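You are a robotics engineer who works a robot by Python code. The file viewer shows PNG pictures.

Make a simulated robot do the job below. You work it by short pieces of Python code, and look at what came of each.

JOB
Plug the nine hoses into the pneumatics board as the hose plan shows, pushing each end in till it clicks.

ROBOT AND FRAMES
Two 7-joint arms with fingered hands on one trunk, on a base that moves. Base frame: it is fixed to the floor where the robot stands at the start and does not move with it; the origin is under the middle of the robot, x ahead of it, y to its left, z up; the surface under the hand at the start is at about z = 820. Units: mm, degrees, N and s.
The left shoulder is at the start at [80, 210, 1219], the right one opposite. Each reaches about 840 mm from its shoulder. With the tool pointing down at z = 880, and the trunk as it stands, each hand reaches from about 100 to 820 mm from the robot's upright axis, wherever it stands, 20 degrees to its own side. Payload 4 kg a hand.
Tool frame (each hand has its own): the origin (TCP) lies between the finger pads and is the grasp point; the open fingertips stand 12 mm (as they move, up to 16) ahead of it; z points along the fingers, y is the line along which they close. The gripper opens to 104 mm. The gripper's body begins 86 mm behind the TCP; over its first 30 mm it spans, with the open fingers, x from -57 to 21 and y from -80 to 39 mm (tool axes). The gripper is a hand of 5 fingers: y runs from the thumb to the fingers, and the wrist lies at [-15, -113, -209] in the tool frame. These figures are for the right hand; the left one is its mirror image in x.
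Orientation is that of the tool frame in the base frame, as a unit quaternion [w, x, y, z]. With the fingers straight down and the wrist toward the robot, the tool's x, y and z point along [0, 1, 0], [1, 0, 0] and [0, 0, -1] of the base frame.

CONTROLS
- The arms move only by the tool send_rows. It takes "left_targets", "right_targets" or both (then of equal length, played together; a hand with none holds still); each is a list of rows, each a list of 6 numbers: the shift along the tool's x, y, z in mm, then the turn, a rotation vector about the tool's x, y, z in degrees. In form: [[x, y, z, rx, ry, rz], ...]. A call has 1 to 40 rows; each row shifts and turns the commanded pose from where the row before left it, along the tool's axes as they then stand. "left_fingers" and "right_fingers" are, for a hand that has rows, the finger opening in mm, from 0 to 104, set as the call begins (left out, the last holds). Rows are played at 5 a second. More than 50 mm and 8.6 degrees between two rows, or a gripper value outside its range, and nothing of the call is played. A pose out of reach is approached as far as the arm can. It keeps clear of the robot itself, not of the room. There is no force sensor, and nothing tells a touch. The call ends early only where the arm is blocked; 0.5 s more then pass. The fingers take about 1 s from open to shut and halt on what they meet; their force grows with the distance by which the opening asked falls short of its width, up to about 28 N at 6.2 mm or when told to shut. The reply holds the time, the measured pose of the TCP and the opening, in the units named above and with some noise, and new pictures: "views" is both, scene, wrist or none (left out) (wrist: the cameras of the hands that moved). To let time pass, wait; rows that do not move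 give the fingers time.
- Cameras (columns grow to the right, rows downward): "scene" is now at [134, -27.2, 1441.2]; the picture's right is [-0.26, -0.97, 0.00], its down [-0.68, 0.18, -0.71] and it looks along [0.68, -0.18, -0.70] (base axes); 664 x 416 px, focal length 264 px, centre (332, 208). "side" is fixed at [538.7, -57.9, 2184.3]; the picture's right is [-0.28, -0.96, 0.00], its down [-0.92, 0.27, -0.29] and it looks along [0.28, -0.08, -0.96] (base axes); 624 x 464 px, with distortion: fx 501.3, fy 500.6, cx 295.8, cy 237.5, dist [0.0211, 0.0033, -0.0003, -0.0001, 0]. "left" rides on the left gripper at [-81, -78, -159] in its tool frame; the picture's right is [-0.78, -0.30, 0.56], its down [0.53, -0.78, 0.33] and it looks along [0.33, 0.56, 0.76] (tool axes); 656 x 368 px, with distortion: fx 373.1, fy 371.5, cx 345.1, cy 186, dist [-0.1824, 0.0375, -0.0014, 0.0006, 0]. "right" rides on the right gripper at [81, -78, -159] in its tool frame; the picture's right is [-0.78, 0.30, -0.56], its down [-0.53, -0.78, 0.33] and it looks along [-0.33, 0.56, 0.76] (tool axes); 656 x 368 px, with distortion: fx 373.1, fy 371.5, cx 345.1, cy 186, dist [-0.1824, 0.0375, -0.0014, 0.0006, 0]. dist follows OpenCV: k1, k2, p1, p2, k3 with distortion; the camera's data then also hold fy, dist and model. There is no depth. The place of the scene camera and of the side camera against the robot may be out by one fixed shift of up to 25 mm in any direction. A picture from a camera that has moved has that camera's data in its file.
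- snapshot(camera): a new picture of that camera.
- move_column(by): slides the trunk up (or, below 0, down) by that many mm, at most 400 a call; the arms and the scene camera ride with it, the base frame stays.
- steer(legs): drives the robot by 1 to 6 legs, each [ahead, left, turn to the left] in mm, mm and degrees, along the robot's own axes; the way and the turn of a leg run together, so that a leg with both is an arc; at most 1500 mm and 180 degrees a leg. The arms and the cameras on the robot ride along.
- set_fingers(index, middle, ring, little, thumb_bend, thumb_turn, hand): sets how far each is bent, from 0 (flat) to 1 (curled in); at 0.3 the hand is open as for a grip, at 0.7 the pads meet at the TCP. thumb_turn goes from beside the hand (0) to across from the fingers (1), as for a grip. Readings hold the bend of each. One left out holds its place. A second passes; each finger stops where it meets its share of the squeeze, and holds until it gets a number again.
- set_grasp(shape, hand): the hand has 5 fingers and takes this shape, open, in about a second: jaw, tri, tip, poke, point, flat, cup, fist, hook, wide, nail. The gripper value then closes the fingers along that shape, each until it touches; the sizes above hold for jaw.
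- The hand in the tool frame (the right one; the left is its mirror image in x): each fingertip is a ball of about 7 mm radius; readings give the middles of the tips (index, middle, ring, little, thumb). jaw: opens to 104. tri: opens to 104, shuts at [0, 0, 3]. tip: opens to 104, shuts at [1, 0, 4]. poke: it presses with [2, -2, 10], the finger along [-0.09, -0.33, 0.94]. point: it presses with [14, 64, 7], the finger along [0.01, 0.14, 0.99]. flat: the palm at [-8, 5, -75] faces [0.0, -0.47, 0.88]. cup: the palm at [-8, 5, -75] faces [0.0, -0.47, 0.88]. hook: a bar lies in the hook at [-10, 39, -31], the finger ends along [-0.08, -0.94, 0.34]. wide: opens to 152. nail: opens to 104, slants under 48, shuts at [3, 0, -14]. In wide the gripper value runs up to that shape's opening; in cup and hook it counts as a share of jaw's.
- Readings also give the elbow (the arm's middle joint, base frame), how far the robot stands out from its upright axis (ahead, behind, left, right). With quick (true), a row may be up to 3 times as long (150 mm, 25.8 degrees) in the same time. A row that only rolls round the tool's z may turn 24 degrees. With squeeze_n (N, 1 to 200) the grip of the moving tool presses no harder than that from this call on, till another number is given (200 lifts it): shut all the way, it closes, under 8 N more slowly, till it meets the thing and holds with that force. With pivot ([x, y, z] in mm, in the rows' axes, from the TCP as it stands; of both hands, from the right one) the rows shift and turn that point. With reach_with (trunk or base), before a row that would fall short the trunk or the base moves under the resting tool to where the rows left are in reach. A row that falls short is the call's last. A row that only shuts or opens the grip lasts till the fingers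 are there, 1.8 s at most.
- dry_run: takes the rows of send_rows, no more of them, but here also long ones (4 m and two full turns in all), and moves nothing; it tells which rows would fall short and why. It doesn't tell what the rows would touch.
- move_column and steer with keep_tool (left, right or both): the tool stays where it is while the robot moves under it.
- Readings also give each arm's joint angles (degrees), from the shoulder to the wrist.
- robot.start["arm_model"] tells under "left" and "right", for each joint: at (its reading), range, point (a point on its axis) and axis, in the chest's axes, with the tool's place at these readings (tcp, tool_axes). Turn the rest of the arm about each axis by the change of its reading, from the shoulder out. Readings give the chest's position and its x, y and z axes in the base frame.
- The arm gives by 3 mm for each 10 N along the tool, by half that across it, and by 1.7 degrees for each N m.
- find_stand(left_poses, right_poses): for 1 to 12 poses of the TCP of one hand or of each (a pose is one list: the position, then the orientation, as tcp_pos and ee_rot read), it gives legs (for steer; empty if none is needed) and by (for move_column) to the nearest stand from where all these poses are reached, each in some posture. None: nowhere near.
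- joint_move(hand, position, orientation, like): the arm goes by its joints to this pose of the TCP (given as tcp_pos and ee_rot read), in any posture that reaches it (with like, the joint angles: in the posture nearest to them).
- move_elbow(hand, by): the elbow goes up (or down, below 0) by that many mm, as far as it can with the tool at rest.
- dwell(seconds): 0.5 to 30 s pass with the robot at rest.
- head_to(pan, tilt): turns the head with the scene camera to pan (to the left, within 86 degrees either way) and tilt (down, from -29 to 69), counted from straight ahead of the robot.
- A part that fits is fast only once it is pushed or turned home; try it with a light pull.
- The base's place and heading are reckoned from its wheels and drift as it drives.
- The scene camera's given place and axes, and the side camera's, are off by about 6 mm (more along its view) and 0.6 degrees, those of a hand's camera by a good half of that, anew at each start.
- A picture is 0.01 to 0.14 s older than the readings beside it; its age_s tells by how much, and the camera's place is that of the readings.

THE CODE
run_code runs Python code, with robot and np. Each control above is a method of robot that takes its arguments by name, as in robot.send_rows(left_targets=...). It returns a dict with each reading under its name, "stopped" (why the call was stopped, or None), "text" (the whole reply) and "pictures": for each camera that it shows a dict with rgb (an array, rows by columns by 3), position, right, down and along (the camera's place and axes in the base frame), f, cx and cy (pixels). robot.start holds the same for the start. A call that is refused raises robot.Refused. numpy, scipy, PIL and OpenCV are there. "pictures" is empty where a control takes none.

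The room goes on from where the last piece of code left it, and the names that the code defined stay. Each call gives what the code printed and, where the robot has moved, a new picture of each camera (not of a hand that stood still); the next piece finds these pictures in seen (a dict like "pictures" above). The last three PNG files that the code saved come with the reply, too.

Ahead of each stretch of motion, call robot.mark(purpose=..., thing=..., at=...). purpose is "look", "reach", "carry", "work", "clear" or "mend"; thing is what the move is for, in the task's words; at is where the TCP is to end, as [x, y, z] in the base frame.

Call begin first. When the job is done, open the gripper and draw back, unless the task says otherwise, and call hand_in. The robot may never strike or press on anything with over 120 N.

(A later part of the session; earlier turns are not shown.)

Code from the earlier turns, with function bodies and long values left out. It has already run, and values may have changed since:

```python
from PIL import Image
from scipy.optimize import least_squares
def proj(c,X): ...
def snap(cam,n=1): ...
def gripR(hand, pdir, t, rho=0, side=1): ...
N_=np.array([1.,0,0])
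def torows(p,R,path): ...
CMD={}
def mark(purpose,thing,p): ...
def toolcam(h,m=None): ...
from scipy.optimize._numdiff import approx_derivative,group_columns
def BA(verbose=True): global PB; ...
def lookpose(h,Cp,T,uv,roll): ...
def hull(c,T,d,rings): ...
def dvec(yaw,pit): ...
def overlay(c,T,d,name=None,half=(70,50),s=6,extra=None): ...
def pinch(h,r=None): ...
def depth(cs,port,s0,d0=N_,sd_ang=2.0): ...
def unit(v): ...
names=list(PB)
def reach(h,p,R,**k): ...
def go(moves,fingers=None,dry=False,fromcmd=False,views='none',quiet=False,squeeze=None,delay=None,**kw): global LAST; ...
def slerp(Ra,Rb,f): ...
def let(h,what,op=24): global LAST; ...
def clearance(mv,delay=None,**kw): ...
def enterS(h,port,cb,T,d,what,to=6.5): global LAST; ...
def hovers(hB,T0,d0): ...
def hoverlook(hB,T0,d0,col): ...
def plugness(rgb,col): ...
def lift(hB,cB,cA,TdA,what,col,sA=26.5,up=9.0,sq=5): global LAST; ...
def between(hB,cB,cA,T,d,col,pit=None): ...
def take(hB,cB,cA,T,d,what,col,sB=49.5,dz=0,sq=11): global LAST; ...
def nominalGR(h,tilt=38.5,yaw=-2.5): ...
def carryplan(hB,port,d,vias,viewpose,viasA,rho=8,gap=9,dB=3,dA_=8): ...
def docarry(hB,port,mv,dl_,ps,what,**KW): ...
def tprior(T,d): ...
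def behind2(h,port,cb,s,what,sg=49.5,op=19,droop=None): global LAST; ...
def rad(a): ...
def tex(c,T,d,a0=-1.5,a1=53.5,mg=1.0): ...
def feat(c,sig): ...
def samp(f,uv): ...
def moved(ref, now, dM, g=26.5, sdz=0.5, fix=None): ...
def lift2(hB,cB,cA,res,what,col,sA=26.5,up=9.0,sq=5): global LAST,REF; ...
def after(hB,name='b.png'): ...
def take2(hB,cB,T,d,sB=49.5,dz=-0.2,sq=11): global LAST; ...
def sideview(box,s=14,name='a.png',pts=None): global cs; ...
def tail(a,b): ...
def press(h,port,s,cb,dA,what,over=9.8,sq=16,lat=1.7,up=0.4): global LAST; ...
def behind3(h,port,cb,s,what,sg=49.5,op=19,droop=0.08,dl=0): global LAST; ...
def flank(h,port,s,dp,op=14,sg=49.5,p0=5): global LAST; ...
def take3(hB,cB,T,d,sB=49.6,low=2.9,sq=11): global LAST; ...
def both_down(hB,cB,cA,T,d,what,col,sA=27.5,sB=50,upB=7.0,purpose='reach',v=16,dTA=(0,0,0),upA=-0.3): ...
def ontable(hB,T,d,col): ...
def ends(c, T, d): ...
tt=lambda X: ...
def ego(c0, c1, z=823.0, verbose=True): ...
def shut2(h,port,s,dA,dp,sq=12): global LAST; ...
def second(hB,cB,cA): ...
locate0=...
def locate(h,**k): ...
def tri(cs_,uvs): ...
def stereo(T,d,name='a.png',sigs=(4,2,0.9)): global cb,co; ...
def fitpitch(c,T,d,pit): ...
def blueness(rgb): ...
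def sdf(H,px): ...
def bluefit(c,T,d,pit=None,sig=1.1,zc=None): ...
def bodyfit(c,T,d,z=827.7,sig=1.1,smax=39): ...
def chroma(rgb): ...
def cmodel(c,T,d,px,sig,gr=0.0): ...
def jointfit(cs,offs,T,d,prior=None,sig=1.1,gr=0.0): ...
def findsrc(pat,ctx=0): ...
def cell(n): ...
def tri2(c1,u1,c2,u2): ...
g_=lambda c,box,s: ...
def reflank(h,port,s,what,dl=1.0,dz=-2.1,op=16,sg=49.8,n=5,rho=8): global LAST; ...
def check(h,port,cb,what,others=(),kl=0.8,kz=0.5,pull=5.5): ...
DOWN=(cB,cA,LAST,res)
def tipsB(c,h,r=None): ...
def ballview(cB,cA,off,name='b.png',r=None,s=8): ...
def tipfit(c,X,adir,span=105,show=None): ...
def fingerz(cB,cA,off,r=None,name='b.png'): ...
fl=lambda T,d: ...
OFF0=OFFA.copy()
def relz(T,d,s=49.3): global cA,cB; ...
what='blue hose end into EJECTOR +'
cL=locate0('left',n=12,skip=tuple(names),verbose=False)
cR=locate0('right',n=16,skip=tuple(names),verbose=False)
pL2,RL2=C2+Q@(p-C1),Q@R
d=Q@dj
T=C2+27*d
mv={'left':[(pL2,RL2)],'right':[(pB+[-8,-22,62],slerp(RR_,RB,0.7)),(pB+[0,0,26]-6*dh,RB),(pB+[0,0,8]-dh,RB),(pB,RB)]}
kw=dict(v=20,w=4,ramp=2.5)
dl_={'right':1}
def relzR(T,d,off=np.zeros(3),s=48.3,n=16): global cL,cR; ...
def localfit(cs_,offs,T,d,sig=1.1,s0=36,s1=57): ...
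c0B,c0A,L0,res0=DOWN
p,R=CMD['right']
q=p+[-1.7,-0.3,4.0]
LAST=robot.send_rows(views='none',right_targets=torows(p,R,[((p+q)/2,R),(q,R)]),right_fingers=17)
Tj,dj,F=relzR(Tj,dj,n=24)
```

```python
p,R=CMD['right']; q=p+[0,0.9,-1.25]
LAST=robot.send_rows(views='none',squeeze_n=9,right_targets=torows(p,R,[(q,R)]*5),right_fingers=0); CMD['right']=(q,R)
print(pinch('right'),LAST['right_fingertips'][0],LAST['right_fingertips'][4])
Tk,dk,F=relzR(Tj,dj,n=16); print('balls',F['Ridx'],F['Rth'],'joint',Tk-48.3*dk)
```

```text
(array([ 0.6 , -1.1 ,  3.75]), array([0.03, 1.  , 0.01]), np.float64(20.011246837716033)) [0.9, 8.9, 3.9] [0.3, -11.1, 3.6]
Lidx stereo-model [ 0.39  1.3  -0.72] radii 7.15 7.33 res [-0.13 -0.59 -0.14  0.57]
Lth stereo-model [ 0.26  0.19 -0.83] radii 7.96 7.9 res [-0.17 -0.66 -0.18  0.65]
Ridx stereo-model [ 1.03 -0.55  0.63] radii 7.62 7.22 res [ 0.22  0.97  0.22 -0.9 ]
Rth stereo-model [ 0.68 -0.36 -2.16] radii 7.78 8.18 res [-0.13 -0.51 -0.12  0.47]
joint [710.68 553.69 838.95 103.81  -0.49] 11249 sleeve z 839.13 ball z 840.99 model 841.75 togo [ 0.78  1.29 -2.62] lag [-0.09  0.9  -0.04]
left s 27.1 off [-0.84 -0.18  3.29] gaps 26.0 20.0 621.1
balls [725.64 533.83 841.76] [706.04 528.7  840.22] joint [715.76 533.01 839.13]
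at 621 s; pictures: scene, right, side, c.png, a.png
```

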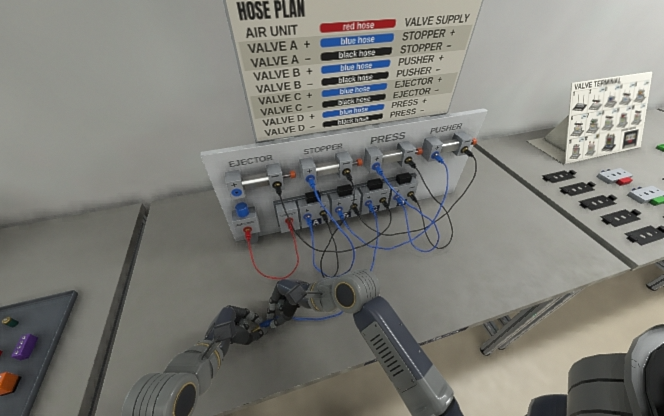

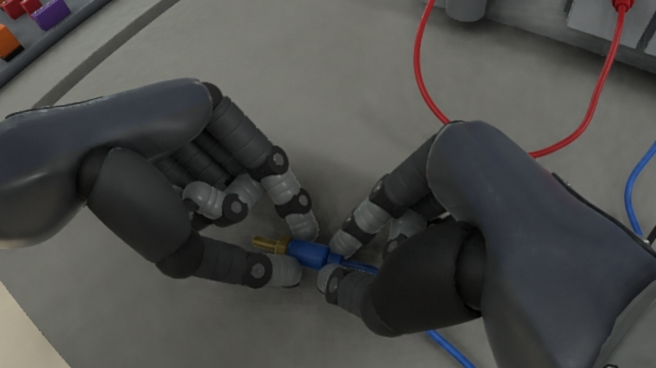

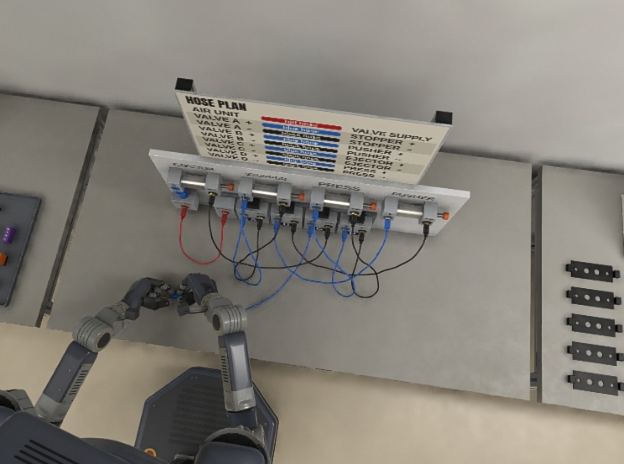

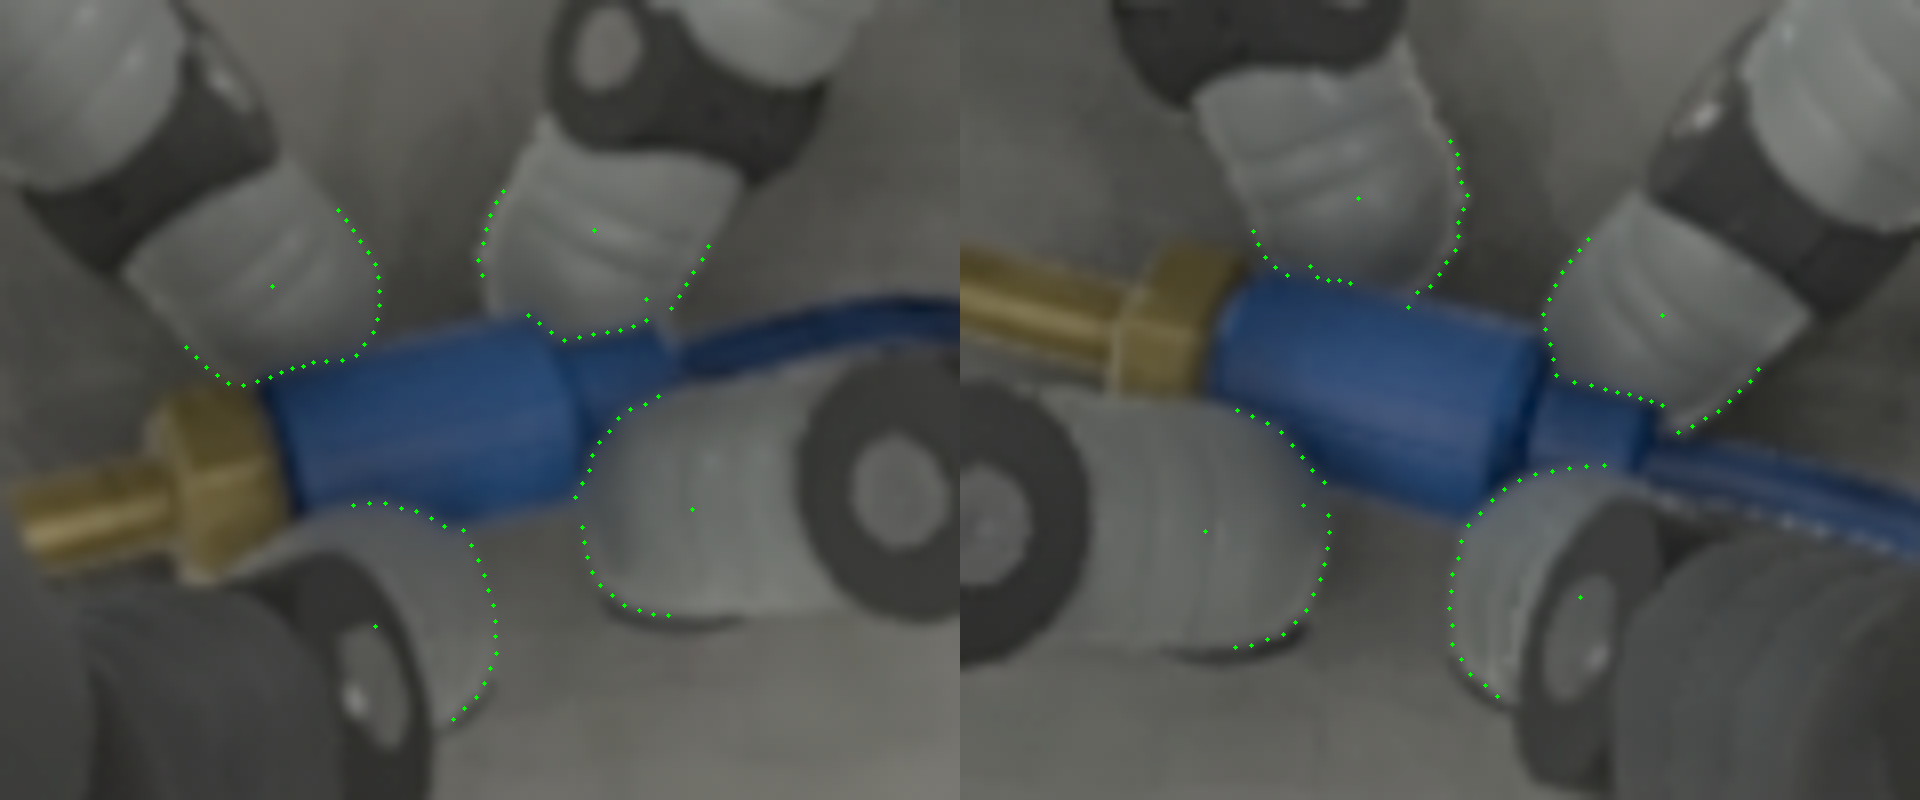

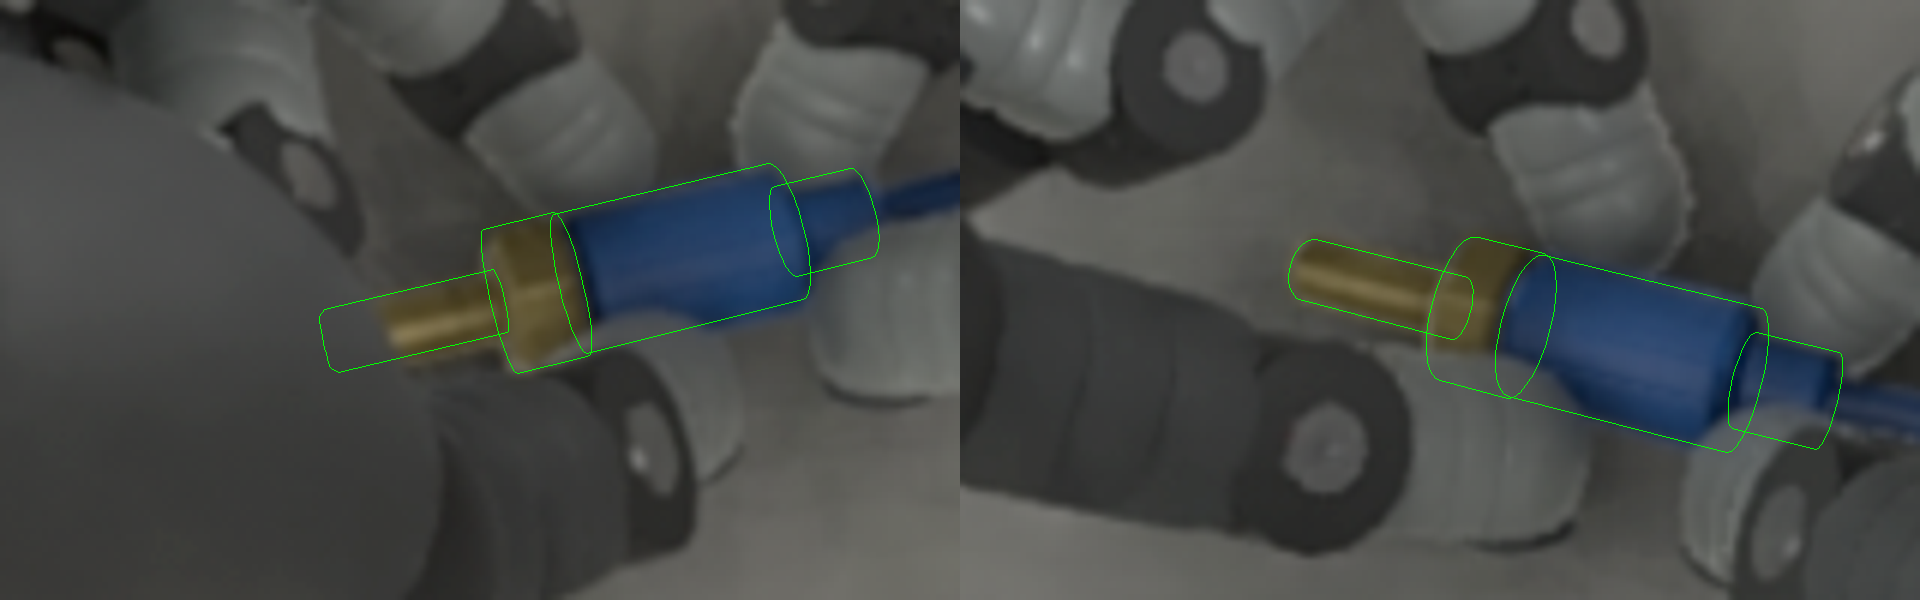

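```python
d=dk; h=hB='right'; port='E+'
view=lookpose('left',PB['E+']+np.array([-220,320,125.]),PB['E+']-25*N_,(500,130),-10); print(view[0])
mv,dl_,ps=carryplan(hB,port,d,[((722,530,930),0.28),((755,543,1015),0.7),((825,549,1043),0.97)],view,[((745,650,935),0.28),((822,750,1025),0.78)],rho=8,dB=2,dA_=4,gap=10)
mv['left'][0]=(mv['left'][0][0]+10*unit(d*[1,1,0]),mv['left'][0][1])
KW2=dict(v=40,w=8.0,ramp=2.5)
clearance(mv,dl_,**KW2); tx=go(mv,fromcmd=True,delay=dl_,dry=True,**KW2); print(tx[:60])
rr=[[reach(hh,*w) for w in mv[hh]] for hh in mv]; print(rr)
```

```text
[ 879.81  784.88 1050.1 ]
rows 20 hand gap [2, 2, 2, 8, 17, 24, 29, 41, 64, 89, 113, 138, 164, 188, 206, 211, 195, 170, 156, 153, 153] 
  board gap [171, 171, 171, 170, 171, 176, 176, 178, 169, 155, 139, 117, 94, 68, 42, 24, 14, 14, 14, 14, 14]
every row is in reach
left fingertips at the last pose, as n
[[45, 31, 19, 24, 24, 25, 25], [27, 30, 31, 31]]
at 621 s; pictures: scene, side
```

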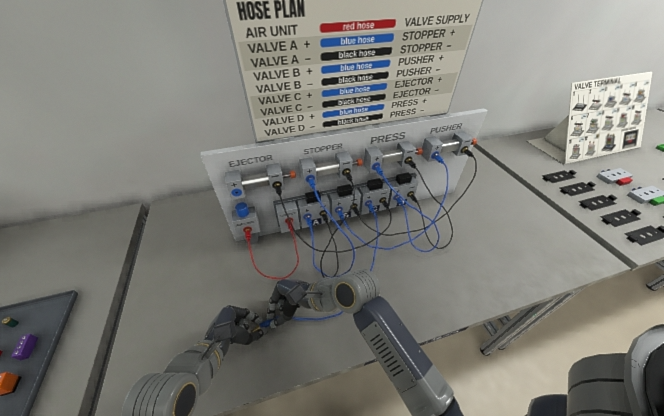

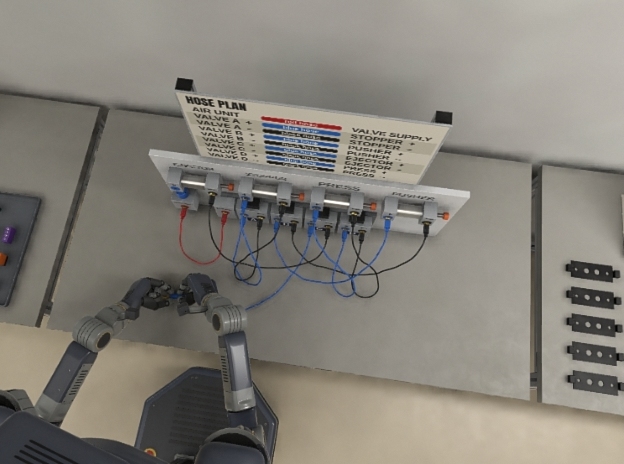

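```python
cb,T,d=docarry(hB,port,mv,dl_,ps,what,**KW2)
```

```text
inhand tip [35.84 -7.73 36.96] tilt 42.4 yaw -7.2 s 49.0 e 0.13 y -0.12 w 19.5 [0.0] [37.1] {'rms': 0.053, 'nuis': array([-0.23, -0.36])}
  inhand tip [35.84 -7.54 37.6 ] tilt 41.3 yaw -7.5 s 49.4 e 1.51 y 0.42 w 19.5 [0.0, -0.1, 0.1, 0.1, -0.3, 0.1] [34.8, 14.5, 5.3] {'rms': 0.056, 'nuis': array([-0.19, -0.39])}
stereo [-7.08  6.14 -4.54] [ 5.5 -2.2] ['E+', 'E-', 'S+', 'AIR'] t 626.9
at 627 s; pictures: scene, right, left, side, a.png
```

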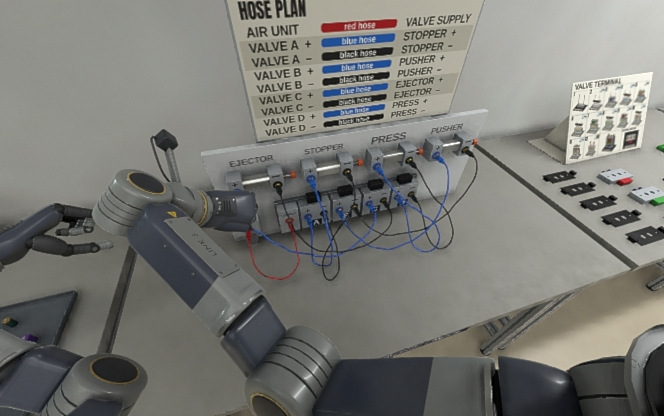

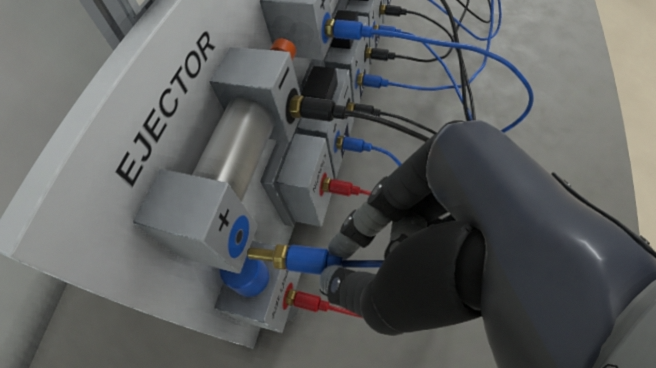

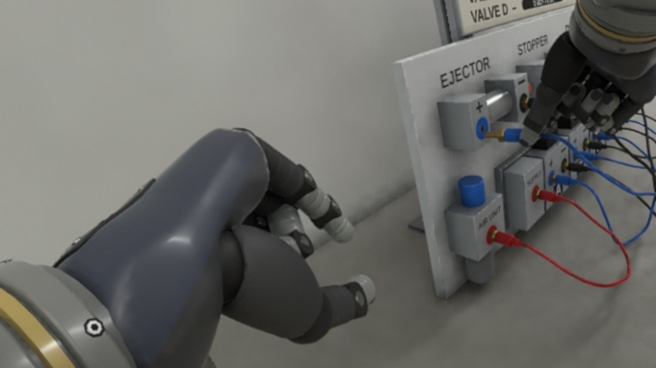

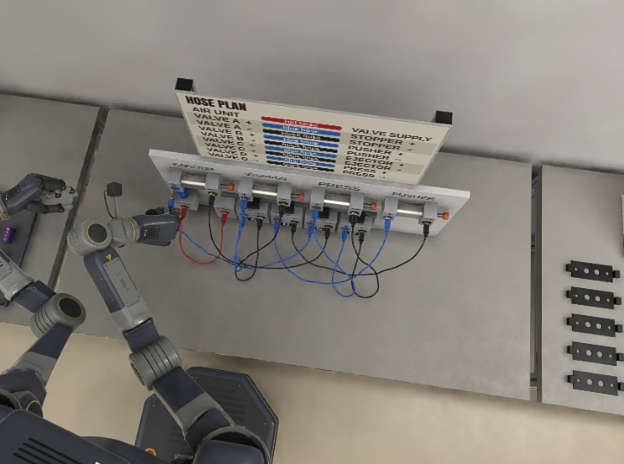

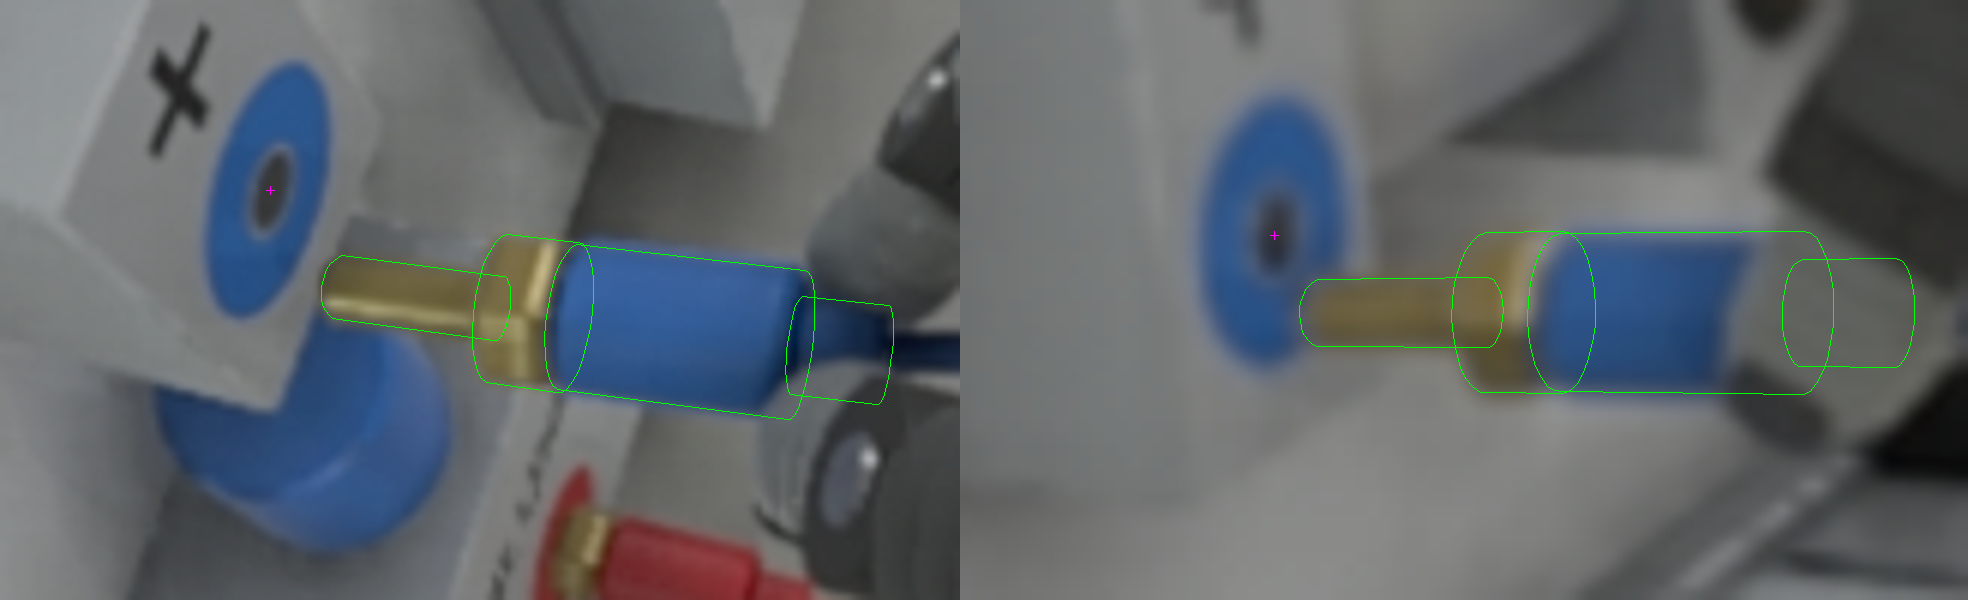

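```python
s,cb,dA=enterS(h,port,cb,T,d,what,to=8.0)
```

```text
inhand tip [35.99 -7.86 37.29] tilt 41.1 yaw -8.0 s 49.3 e 1.38 y 0.54 w 19.5 [0.0, 0.0, 0.1, 0.1, -0.3, -0.2] [32.6, 12.0, 7.9] {'rms': 0.072, 'nuis': array([-0.22, -0.35])}
stereo [-3.52 -0.44  0.86] [0.6 0.4] ['E+', 'E-', 'S+', 'SUP', 'AIR'] t 628.1
depth 6.85 relief l (-2.5, 8.5) lag [ 0.11 -0.8  -0.13] rot [ 0.24 -0.28 -0.31] pinch [-42.09  -0.82   0.64] idx [0.6, 8.1, 4.4] th [-2.3, -9.6, 3.4] t 629.6
skewS [ 0.7 -0.8] [(np.float64(-0.7), 38.1), (np.float64(-0.75), 13.2)]
  grip s 48.9 off axis [-0.24  0.02] gap 18.0
at 630 s; pictures: scene, right, side, b.png, a.png
```

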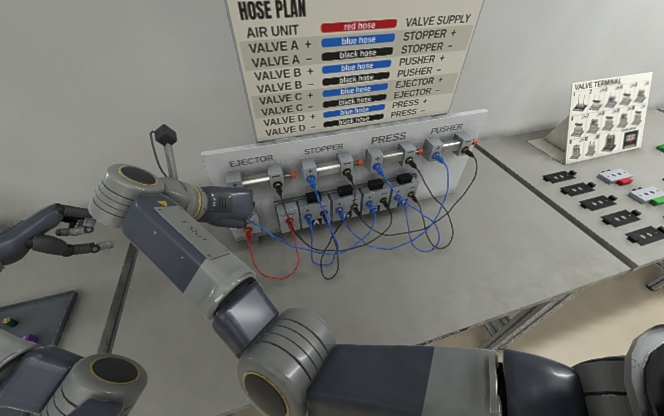

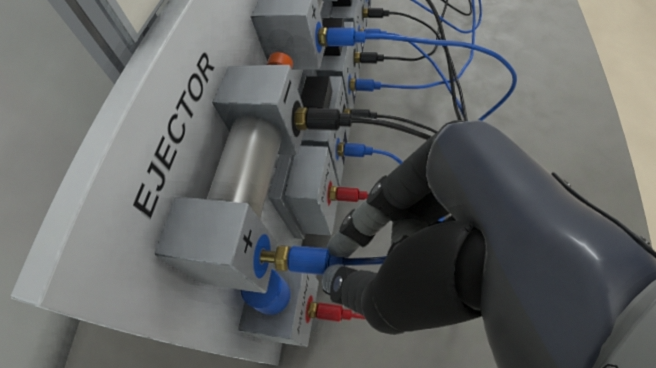

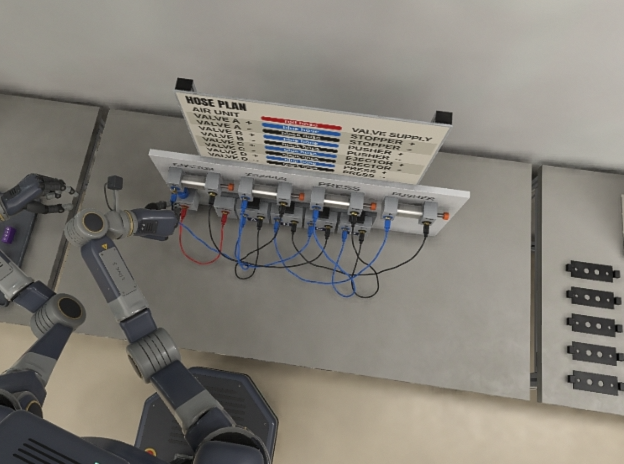

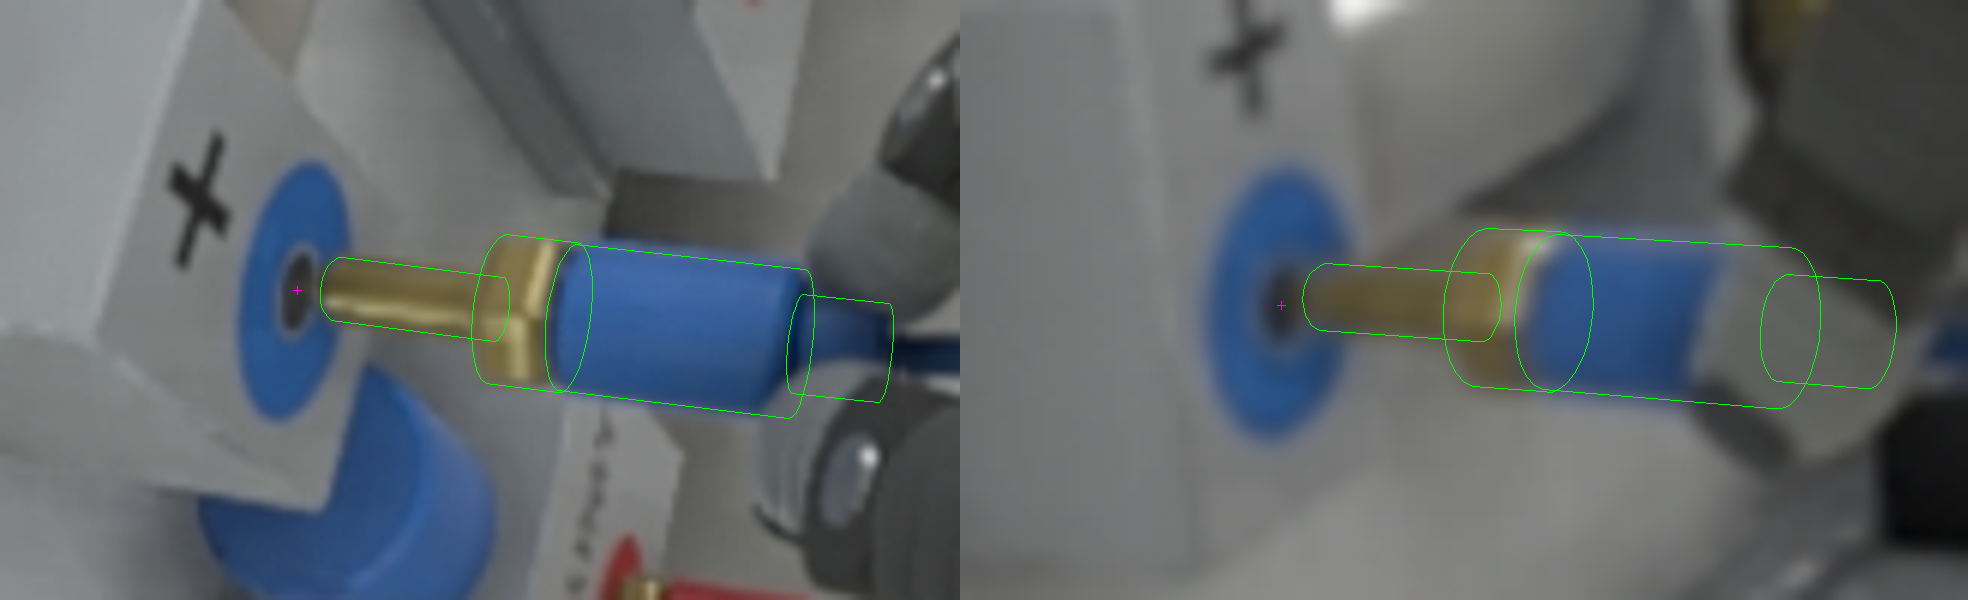

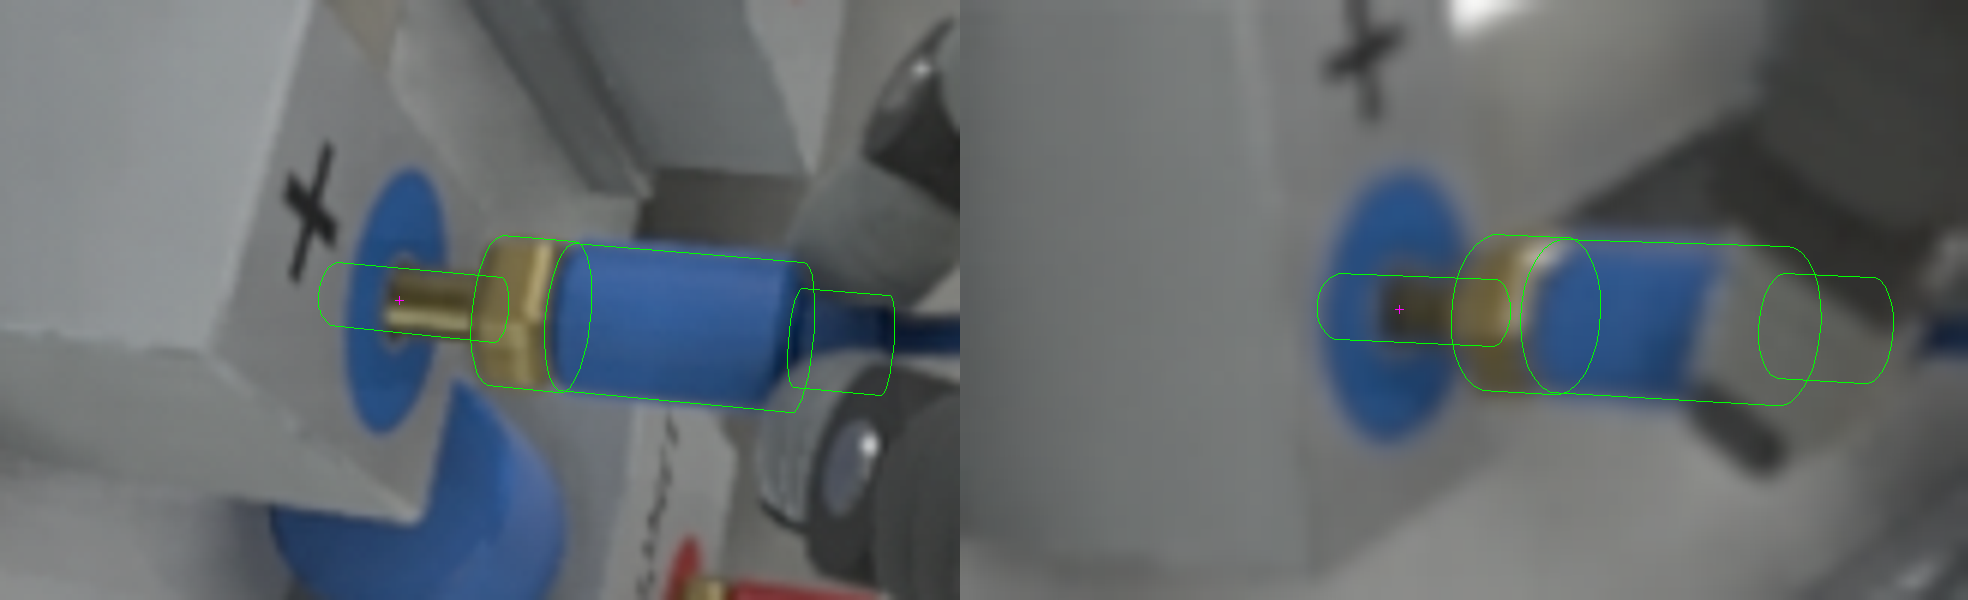

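```python
s,cb,dA=press(h,port,s,cb,dA,what,lat=1.2,up=0.1)
```

```text
depth 15.07 relief l (-0.4, 5.8) lag [-9.69 -0.25  2.04] rot [ 0.1   0.12 -0.83] pinch [-32.47  -0.18   1.44] idx [0.5, 9.5, 5.6] th [-4.0, -7.2, 2.2] t 632.0
skewS [0.6 1.2] [(np.float64(-0.15), 34.5), (np.float64(0.6), 15.2)]
  grip s 47.5 off axis [0.22 2.25] gap 17.6
  rear [15.0, 17.3]
at 632 s; pictures: scene, right, side, a.png
```

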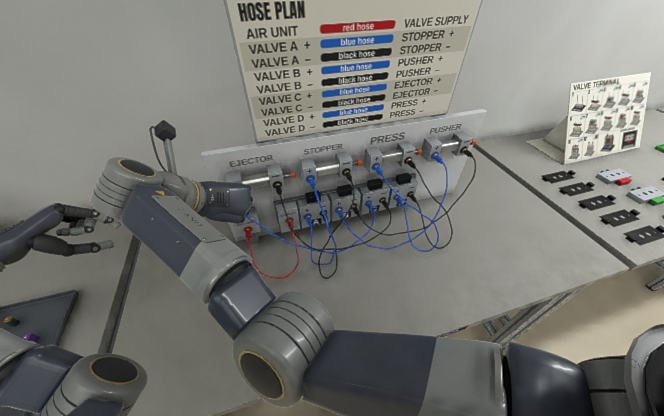

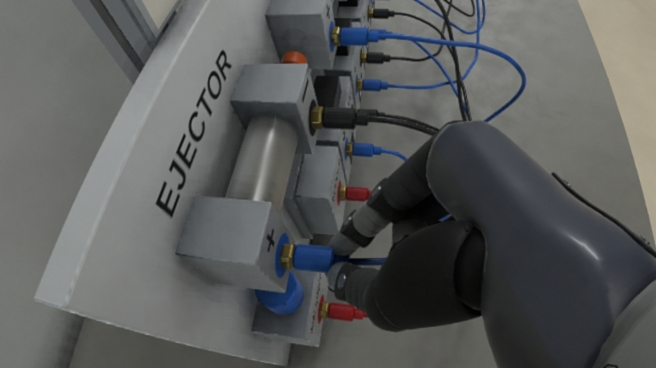

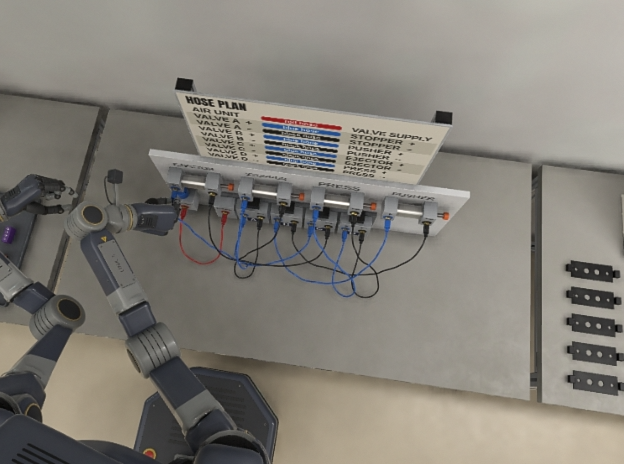

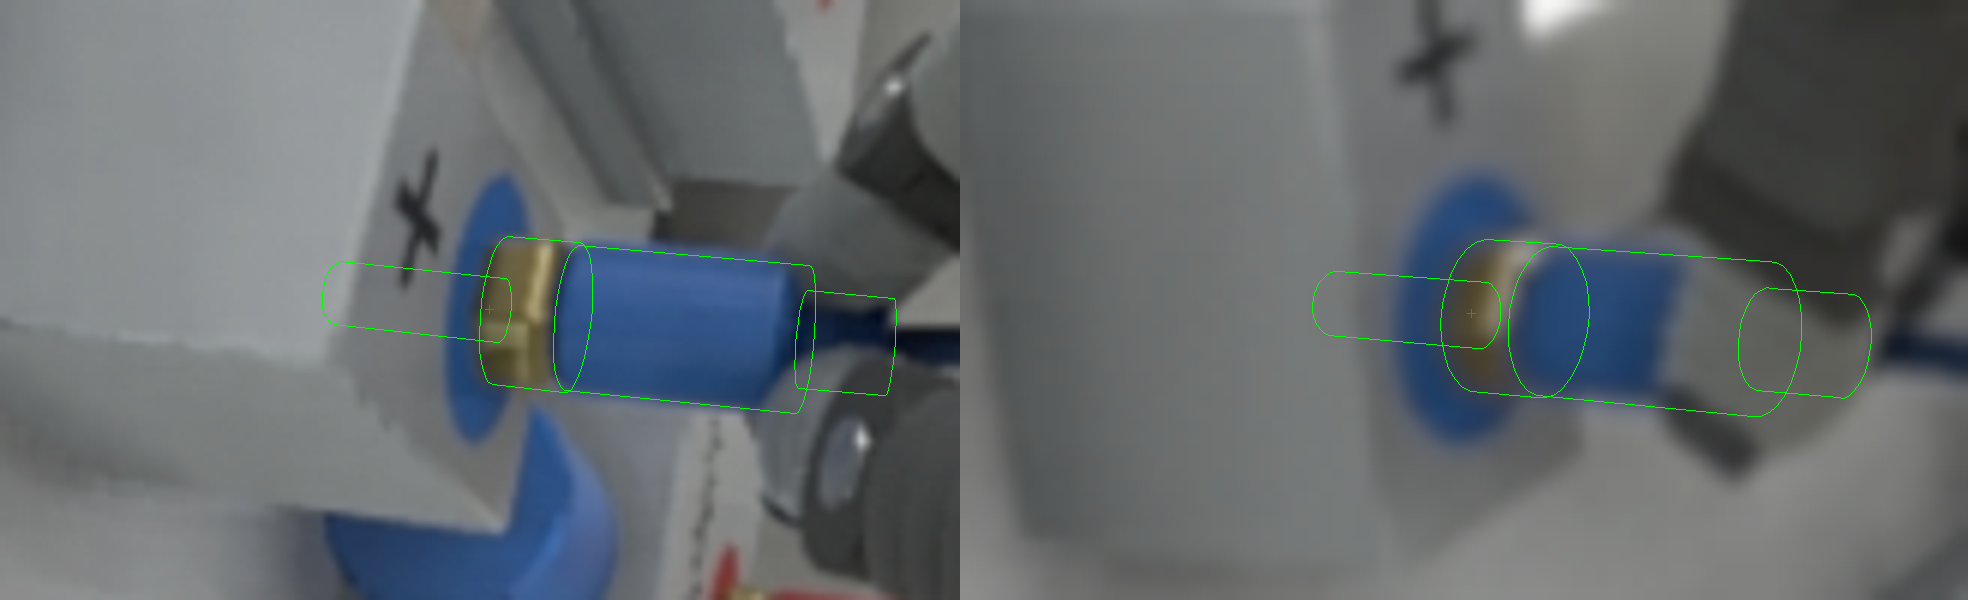

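```python
s,cb=check(h,port,cb,what,['E-','S+'],kl=0.8,kz=0.2,pull=6.0)
```

```text
depth 15.23 relief l (-1.65, 6.5) lag [ 3.87 -0.93  0.16] rot [ 0.33 -0.54 -0.3 ] pinch [-33.07   0.87   0.51] idx [0.8, 7.4, 5.4] th [-2.2, -9.4, 3.6] t 633.2
   E+ 15.22 [12.6, 17.5]
   E- 15.24 [16.7, 15.3]
   S+ 15.51 [15.2, 15.5]
at 633 s; pictures: scene, right, left, side, b.png
```

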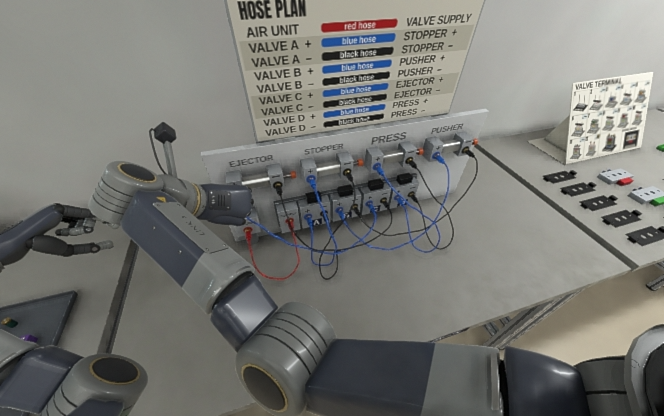

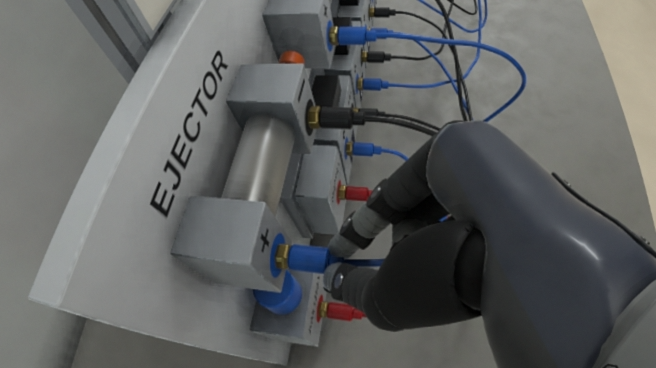

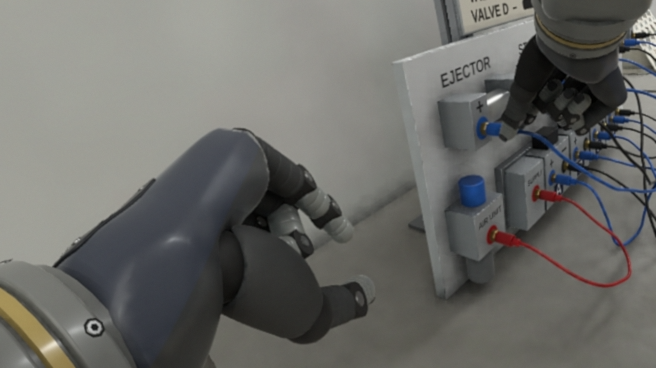

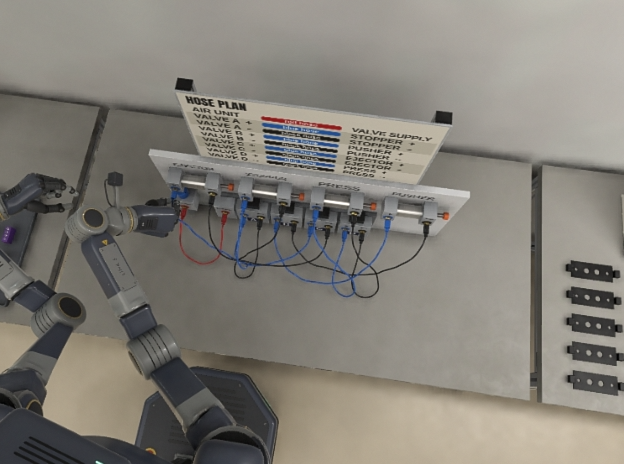

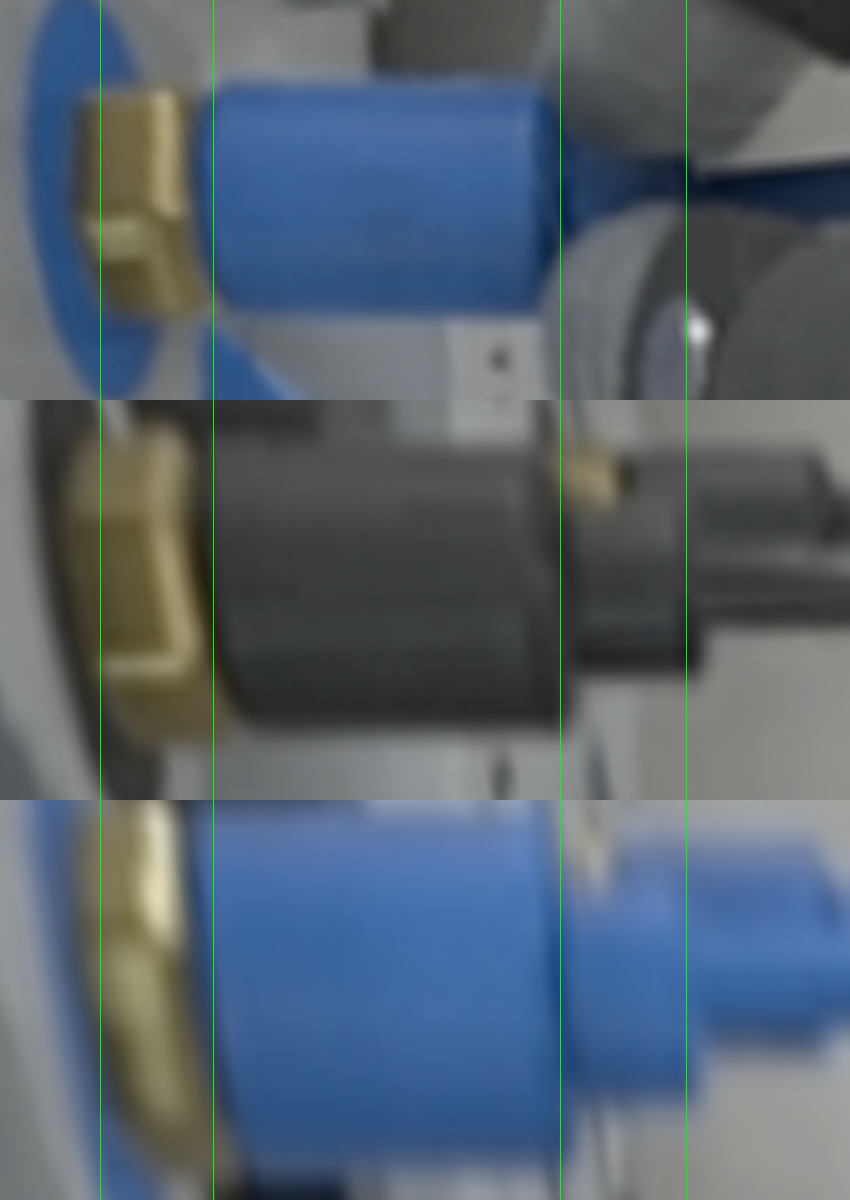

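```python
vR=lookpose('right',np.array([520,200,1200.]),np.array([940,150,970.]),(260,90),0)
vL=lookpose('left',np.array([540,700,1200.]),np.array([940,450,970.]),(450,100),0)
sv=dict(CMD); p,R=CMD['right']; CMD['right']=(p+[-20,0,34],R); pl,Rl=CMD['left']
mv={'right':[(np.array([810,520,1090.]),slerp(R,vR[1],0.25)),(np.array([730,360,1095.]),slerp(R,vR[1],0.7)),vR],'left':[(np.array([790,770,1075.]),slerp(Rl,vL[1],0.4)),vL]}
print(vR,vL)
for hh in mv: print(hh,[reach(hh,*w) for w in mv[hh]])
clearance(mv,{'left':4},v=40,w=7.5)
CMD.update(sv)
for hh,(p_,R_) in (('right',vR),('left',vL)):
    tc=toolcam(hh); c_=dict(tc); c_['position']=p_+R_@tc['position']
    for k in ('right','down','along'): c_[k]=R_@tc[k]
    print(hh,{k:tuple(int(v) for v in proj(c_,PB[k])[0]) for k in names})
```

```text
(array([ 636.79,  104.96, 1082.2 ]), array([[ 0.09,  0.93,  0.35],
       [ 1.  , -0.08, -0.05],
       [-0.02,  0.35, -0.94]])) (array([ 707.02,  698.31, 1085.99]), array([[ 0.51,  0.78,  0.37],
       [ 0.86, -0.45, -0.24],
       [-0.02,  0.44, -0.9 ]]))
right [24, 16, 9]
left [29, 14]
rows 18 hand gap [148, 151, 159, 176, 200, 221, 240, 244, 242, 235, 227, 234, 256, 291, 328, 367, 407, 434, 448] 
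  board gap [14, 14, 14, 14, 14, 26, 49, 83, 114, 144, 172, 191, 200, 200, 200, 200, 200, 200, 200]
right {'E+': (-102, -246), 'E-': (56, -116), 'S+': (125, -67), 'S-': (197, -18), 'P+': (257, 23), 'P-': (321, 70), 'U+': (371, 108), 'U-': (420, 145), 'A+': (77, 19), 'A-': (108, 39), 'B+': (139, 59), 'B-': (170, 78), 'C+': (201, 97), 'C-': (230, 116), 'D+': (259, 134), 'D-': (286, 151), 'SUP': (41, -2), 'AIR': (-60, -68)}
left {'E+': (369, 114), 'E-': (417, 65), 'S+': (454, 27), 'S-': (491, -9), 'P+': (518, -37), 'P-': (546, -65), 'U+': (568, -87), 'U-': (591, -110), 'A+': (489, 105), 'A-': (506, 86), 'B+': (522, 67), 'B-': (536, 50), 'C+': (549, 33), 'C-': (562, 18), 'D+': (573, 4), 'D-': (584, -9), 'SUP': (469, 129), 'AIR': (422, 185)}
at 633 s; pictures: none, as the robot has not moved
```

```python
def camat(hh,p_,R_):
    tc=toolcam(hh); c_=dict(tc); c_['position']=p_+R_@tc['position']
    for k in ('right','down','along'): c_[k]=R_@tc[k]
    return c_
best={}
for hh,sg,Ls,ks in (('right',1,(180,230,280,330),['P+','P-','U+','U-','B+','B-','C+','C-','D+','D-','S-']),('left',-1,(620,680,740),['E+','E-','S+','S-','A+','A-','SUP','AIR','B+'])):
    out=[]
    for n_ in (690,720):
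      for L in Ls:
        for hd_ in (60,80,100):
          for rho in (15,30):
            R_=gripR(hh,dvec(sg*hd_,0),40,rho); p_=np.array([n_,L,1075.]); uv=proj(camat(hh,p_,R_),np.array([PB[k]-15*N_ for k in ks]))
            vis=((uv[:,0]>10)&(uv[:,0]<646)&(uv[:,1]>10)&(uv[:,1]<358)&~((uv[:,1]>120)&((uv[:,0]>330) if hh=='right' else (uv[:,0]<370)))).sum()
            if vis>=len(ks)-2: out.append((int(vis),reach(hh,p_,R_),n_,L,hd_,rho))
    out.sort(reverse=True); print(hh,out[:10])
```

```text
right [(10, 25, 720, 230, 80, 15), (10, 22, 720, 180, 80, 15), (9, 30, 720, 280, 80, 15), (9, 26, 720, 330, 80, 15)]
left [(9, 23, 720, 620, 80, 15), (8, 28, 720, 680, 80, 15), (8, 24, 720, 620, 60, 30), (8, 23, 720, 740, 80, 15), (8, 22, 690, 680, 80, 15), (8, 18, 690, 740, 80, 15), (8, 14, 720, 620, 60, 15), (8, 8, 690, 620, 60, 15), (7, 27, 720, 680, 60, 30), (7, 21, 690, 680, 60, 30)]
at 633 s; pictures: none, as the robot has not moved
```

```python
eR=(np.array([705,250,1090.]),gripR('right',dvec(80,0),40,16)); eL=(np.array([705,670,1090.]),gripR('left',dvec(-80,0),40,16))
port='E+'; let('right',what,op=24)
p,R=CMD['right']; pl,Rl=CMD['left']
mv={'right':[(np.array([815,515,1092.]),slerp(R,eR[1],0.22)),(np.array([740,380,1095.]),slerp(R,eR[1],0.65)),eR],'left':[(np.array([785,750,1075.]),slerp(Rl,eL[1],0.5)),eL]}
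kw=dict(fromcmd=True,v=40,w=7.5,delay={'left':5}); clearance(mv,{'left':5},v=40,w=7.5)
tx=go(mv,dry=True,**kw); assert tx.startswith('every row'),tx
mark('clear','hands clear of the pneumatics board',eR[0])
go(mv,quiet=True,fingers={'left':40,'right':40},**kw)
cL=locate0('left',n=16,verbose=False); cR=locate0('right',n=16,verbose=False)
for hh,c in (('left',cL),('right',cR)):
    out={}
    for k in names:
        uv=proj(c,PB[k]-15*N_)[0]
        if 15<uv[0]<640 and 12<uv[1]<350 and k in c['obs']:
            try: out[k]=round(float(depth([c],k,15.4,sd_ang=0.3)[0]),1)
            except Exception as e: out[k]='?'
    print(hh,out)
Image.fromarray(g_(cL,(256,0,656,200),4)).save('a.png'); Image.fromarray(g_(cR,(0,0,460,180),4)).save('b.png')
sc=snap('scene',12); Image.fromarray(sc['rgb']).crop((190,0,500,300)).resize((1550,1500),Image.BICUBIC).save('c.png')
```

```text
rows 16 hand gap [148, 158, 181, 221, 253, 283, 309, 331, 348, 367, 386, 403, 416, 418, 410, 397, 390] 
  board gap [14, 14, 14, 14, 14, 14, 21, 36, 57, 80, 102, 124, 140, 157, 173, 185, 191]
left {'E+': 15.2, 'E-': 14.7, 'S+': 15.1, 'AIR': 14.8}
right {'E+': 15.4, 'E-': 15.1, 'S+': 44.3, 'A+': 15.6, 'A-': 15.1, 'B+': 15.2, 'B-': 15.4, 'C+': 15.4, 'D+': 15.3, 'D-': 15.3, 'SUP': 15.6}
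at 638 s; pictures: scene, right, left, side, a.png, b.png, c.png
```

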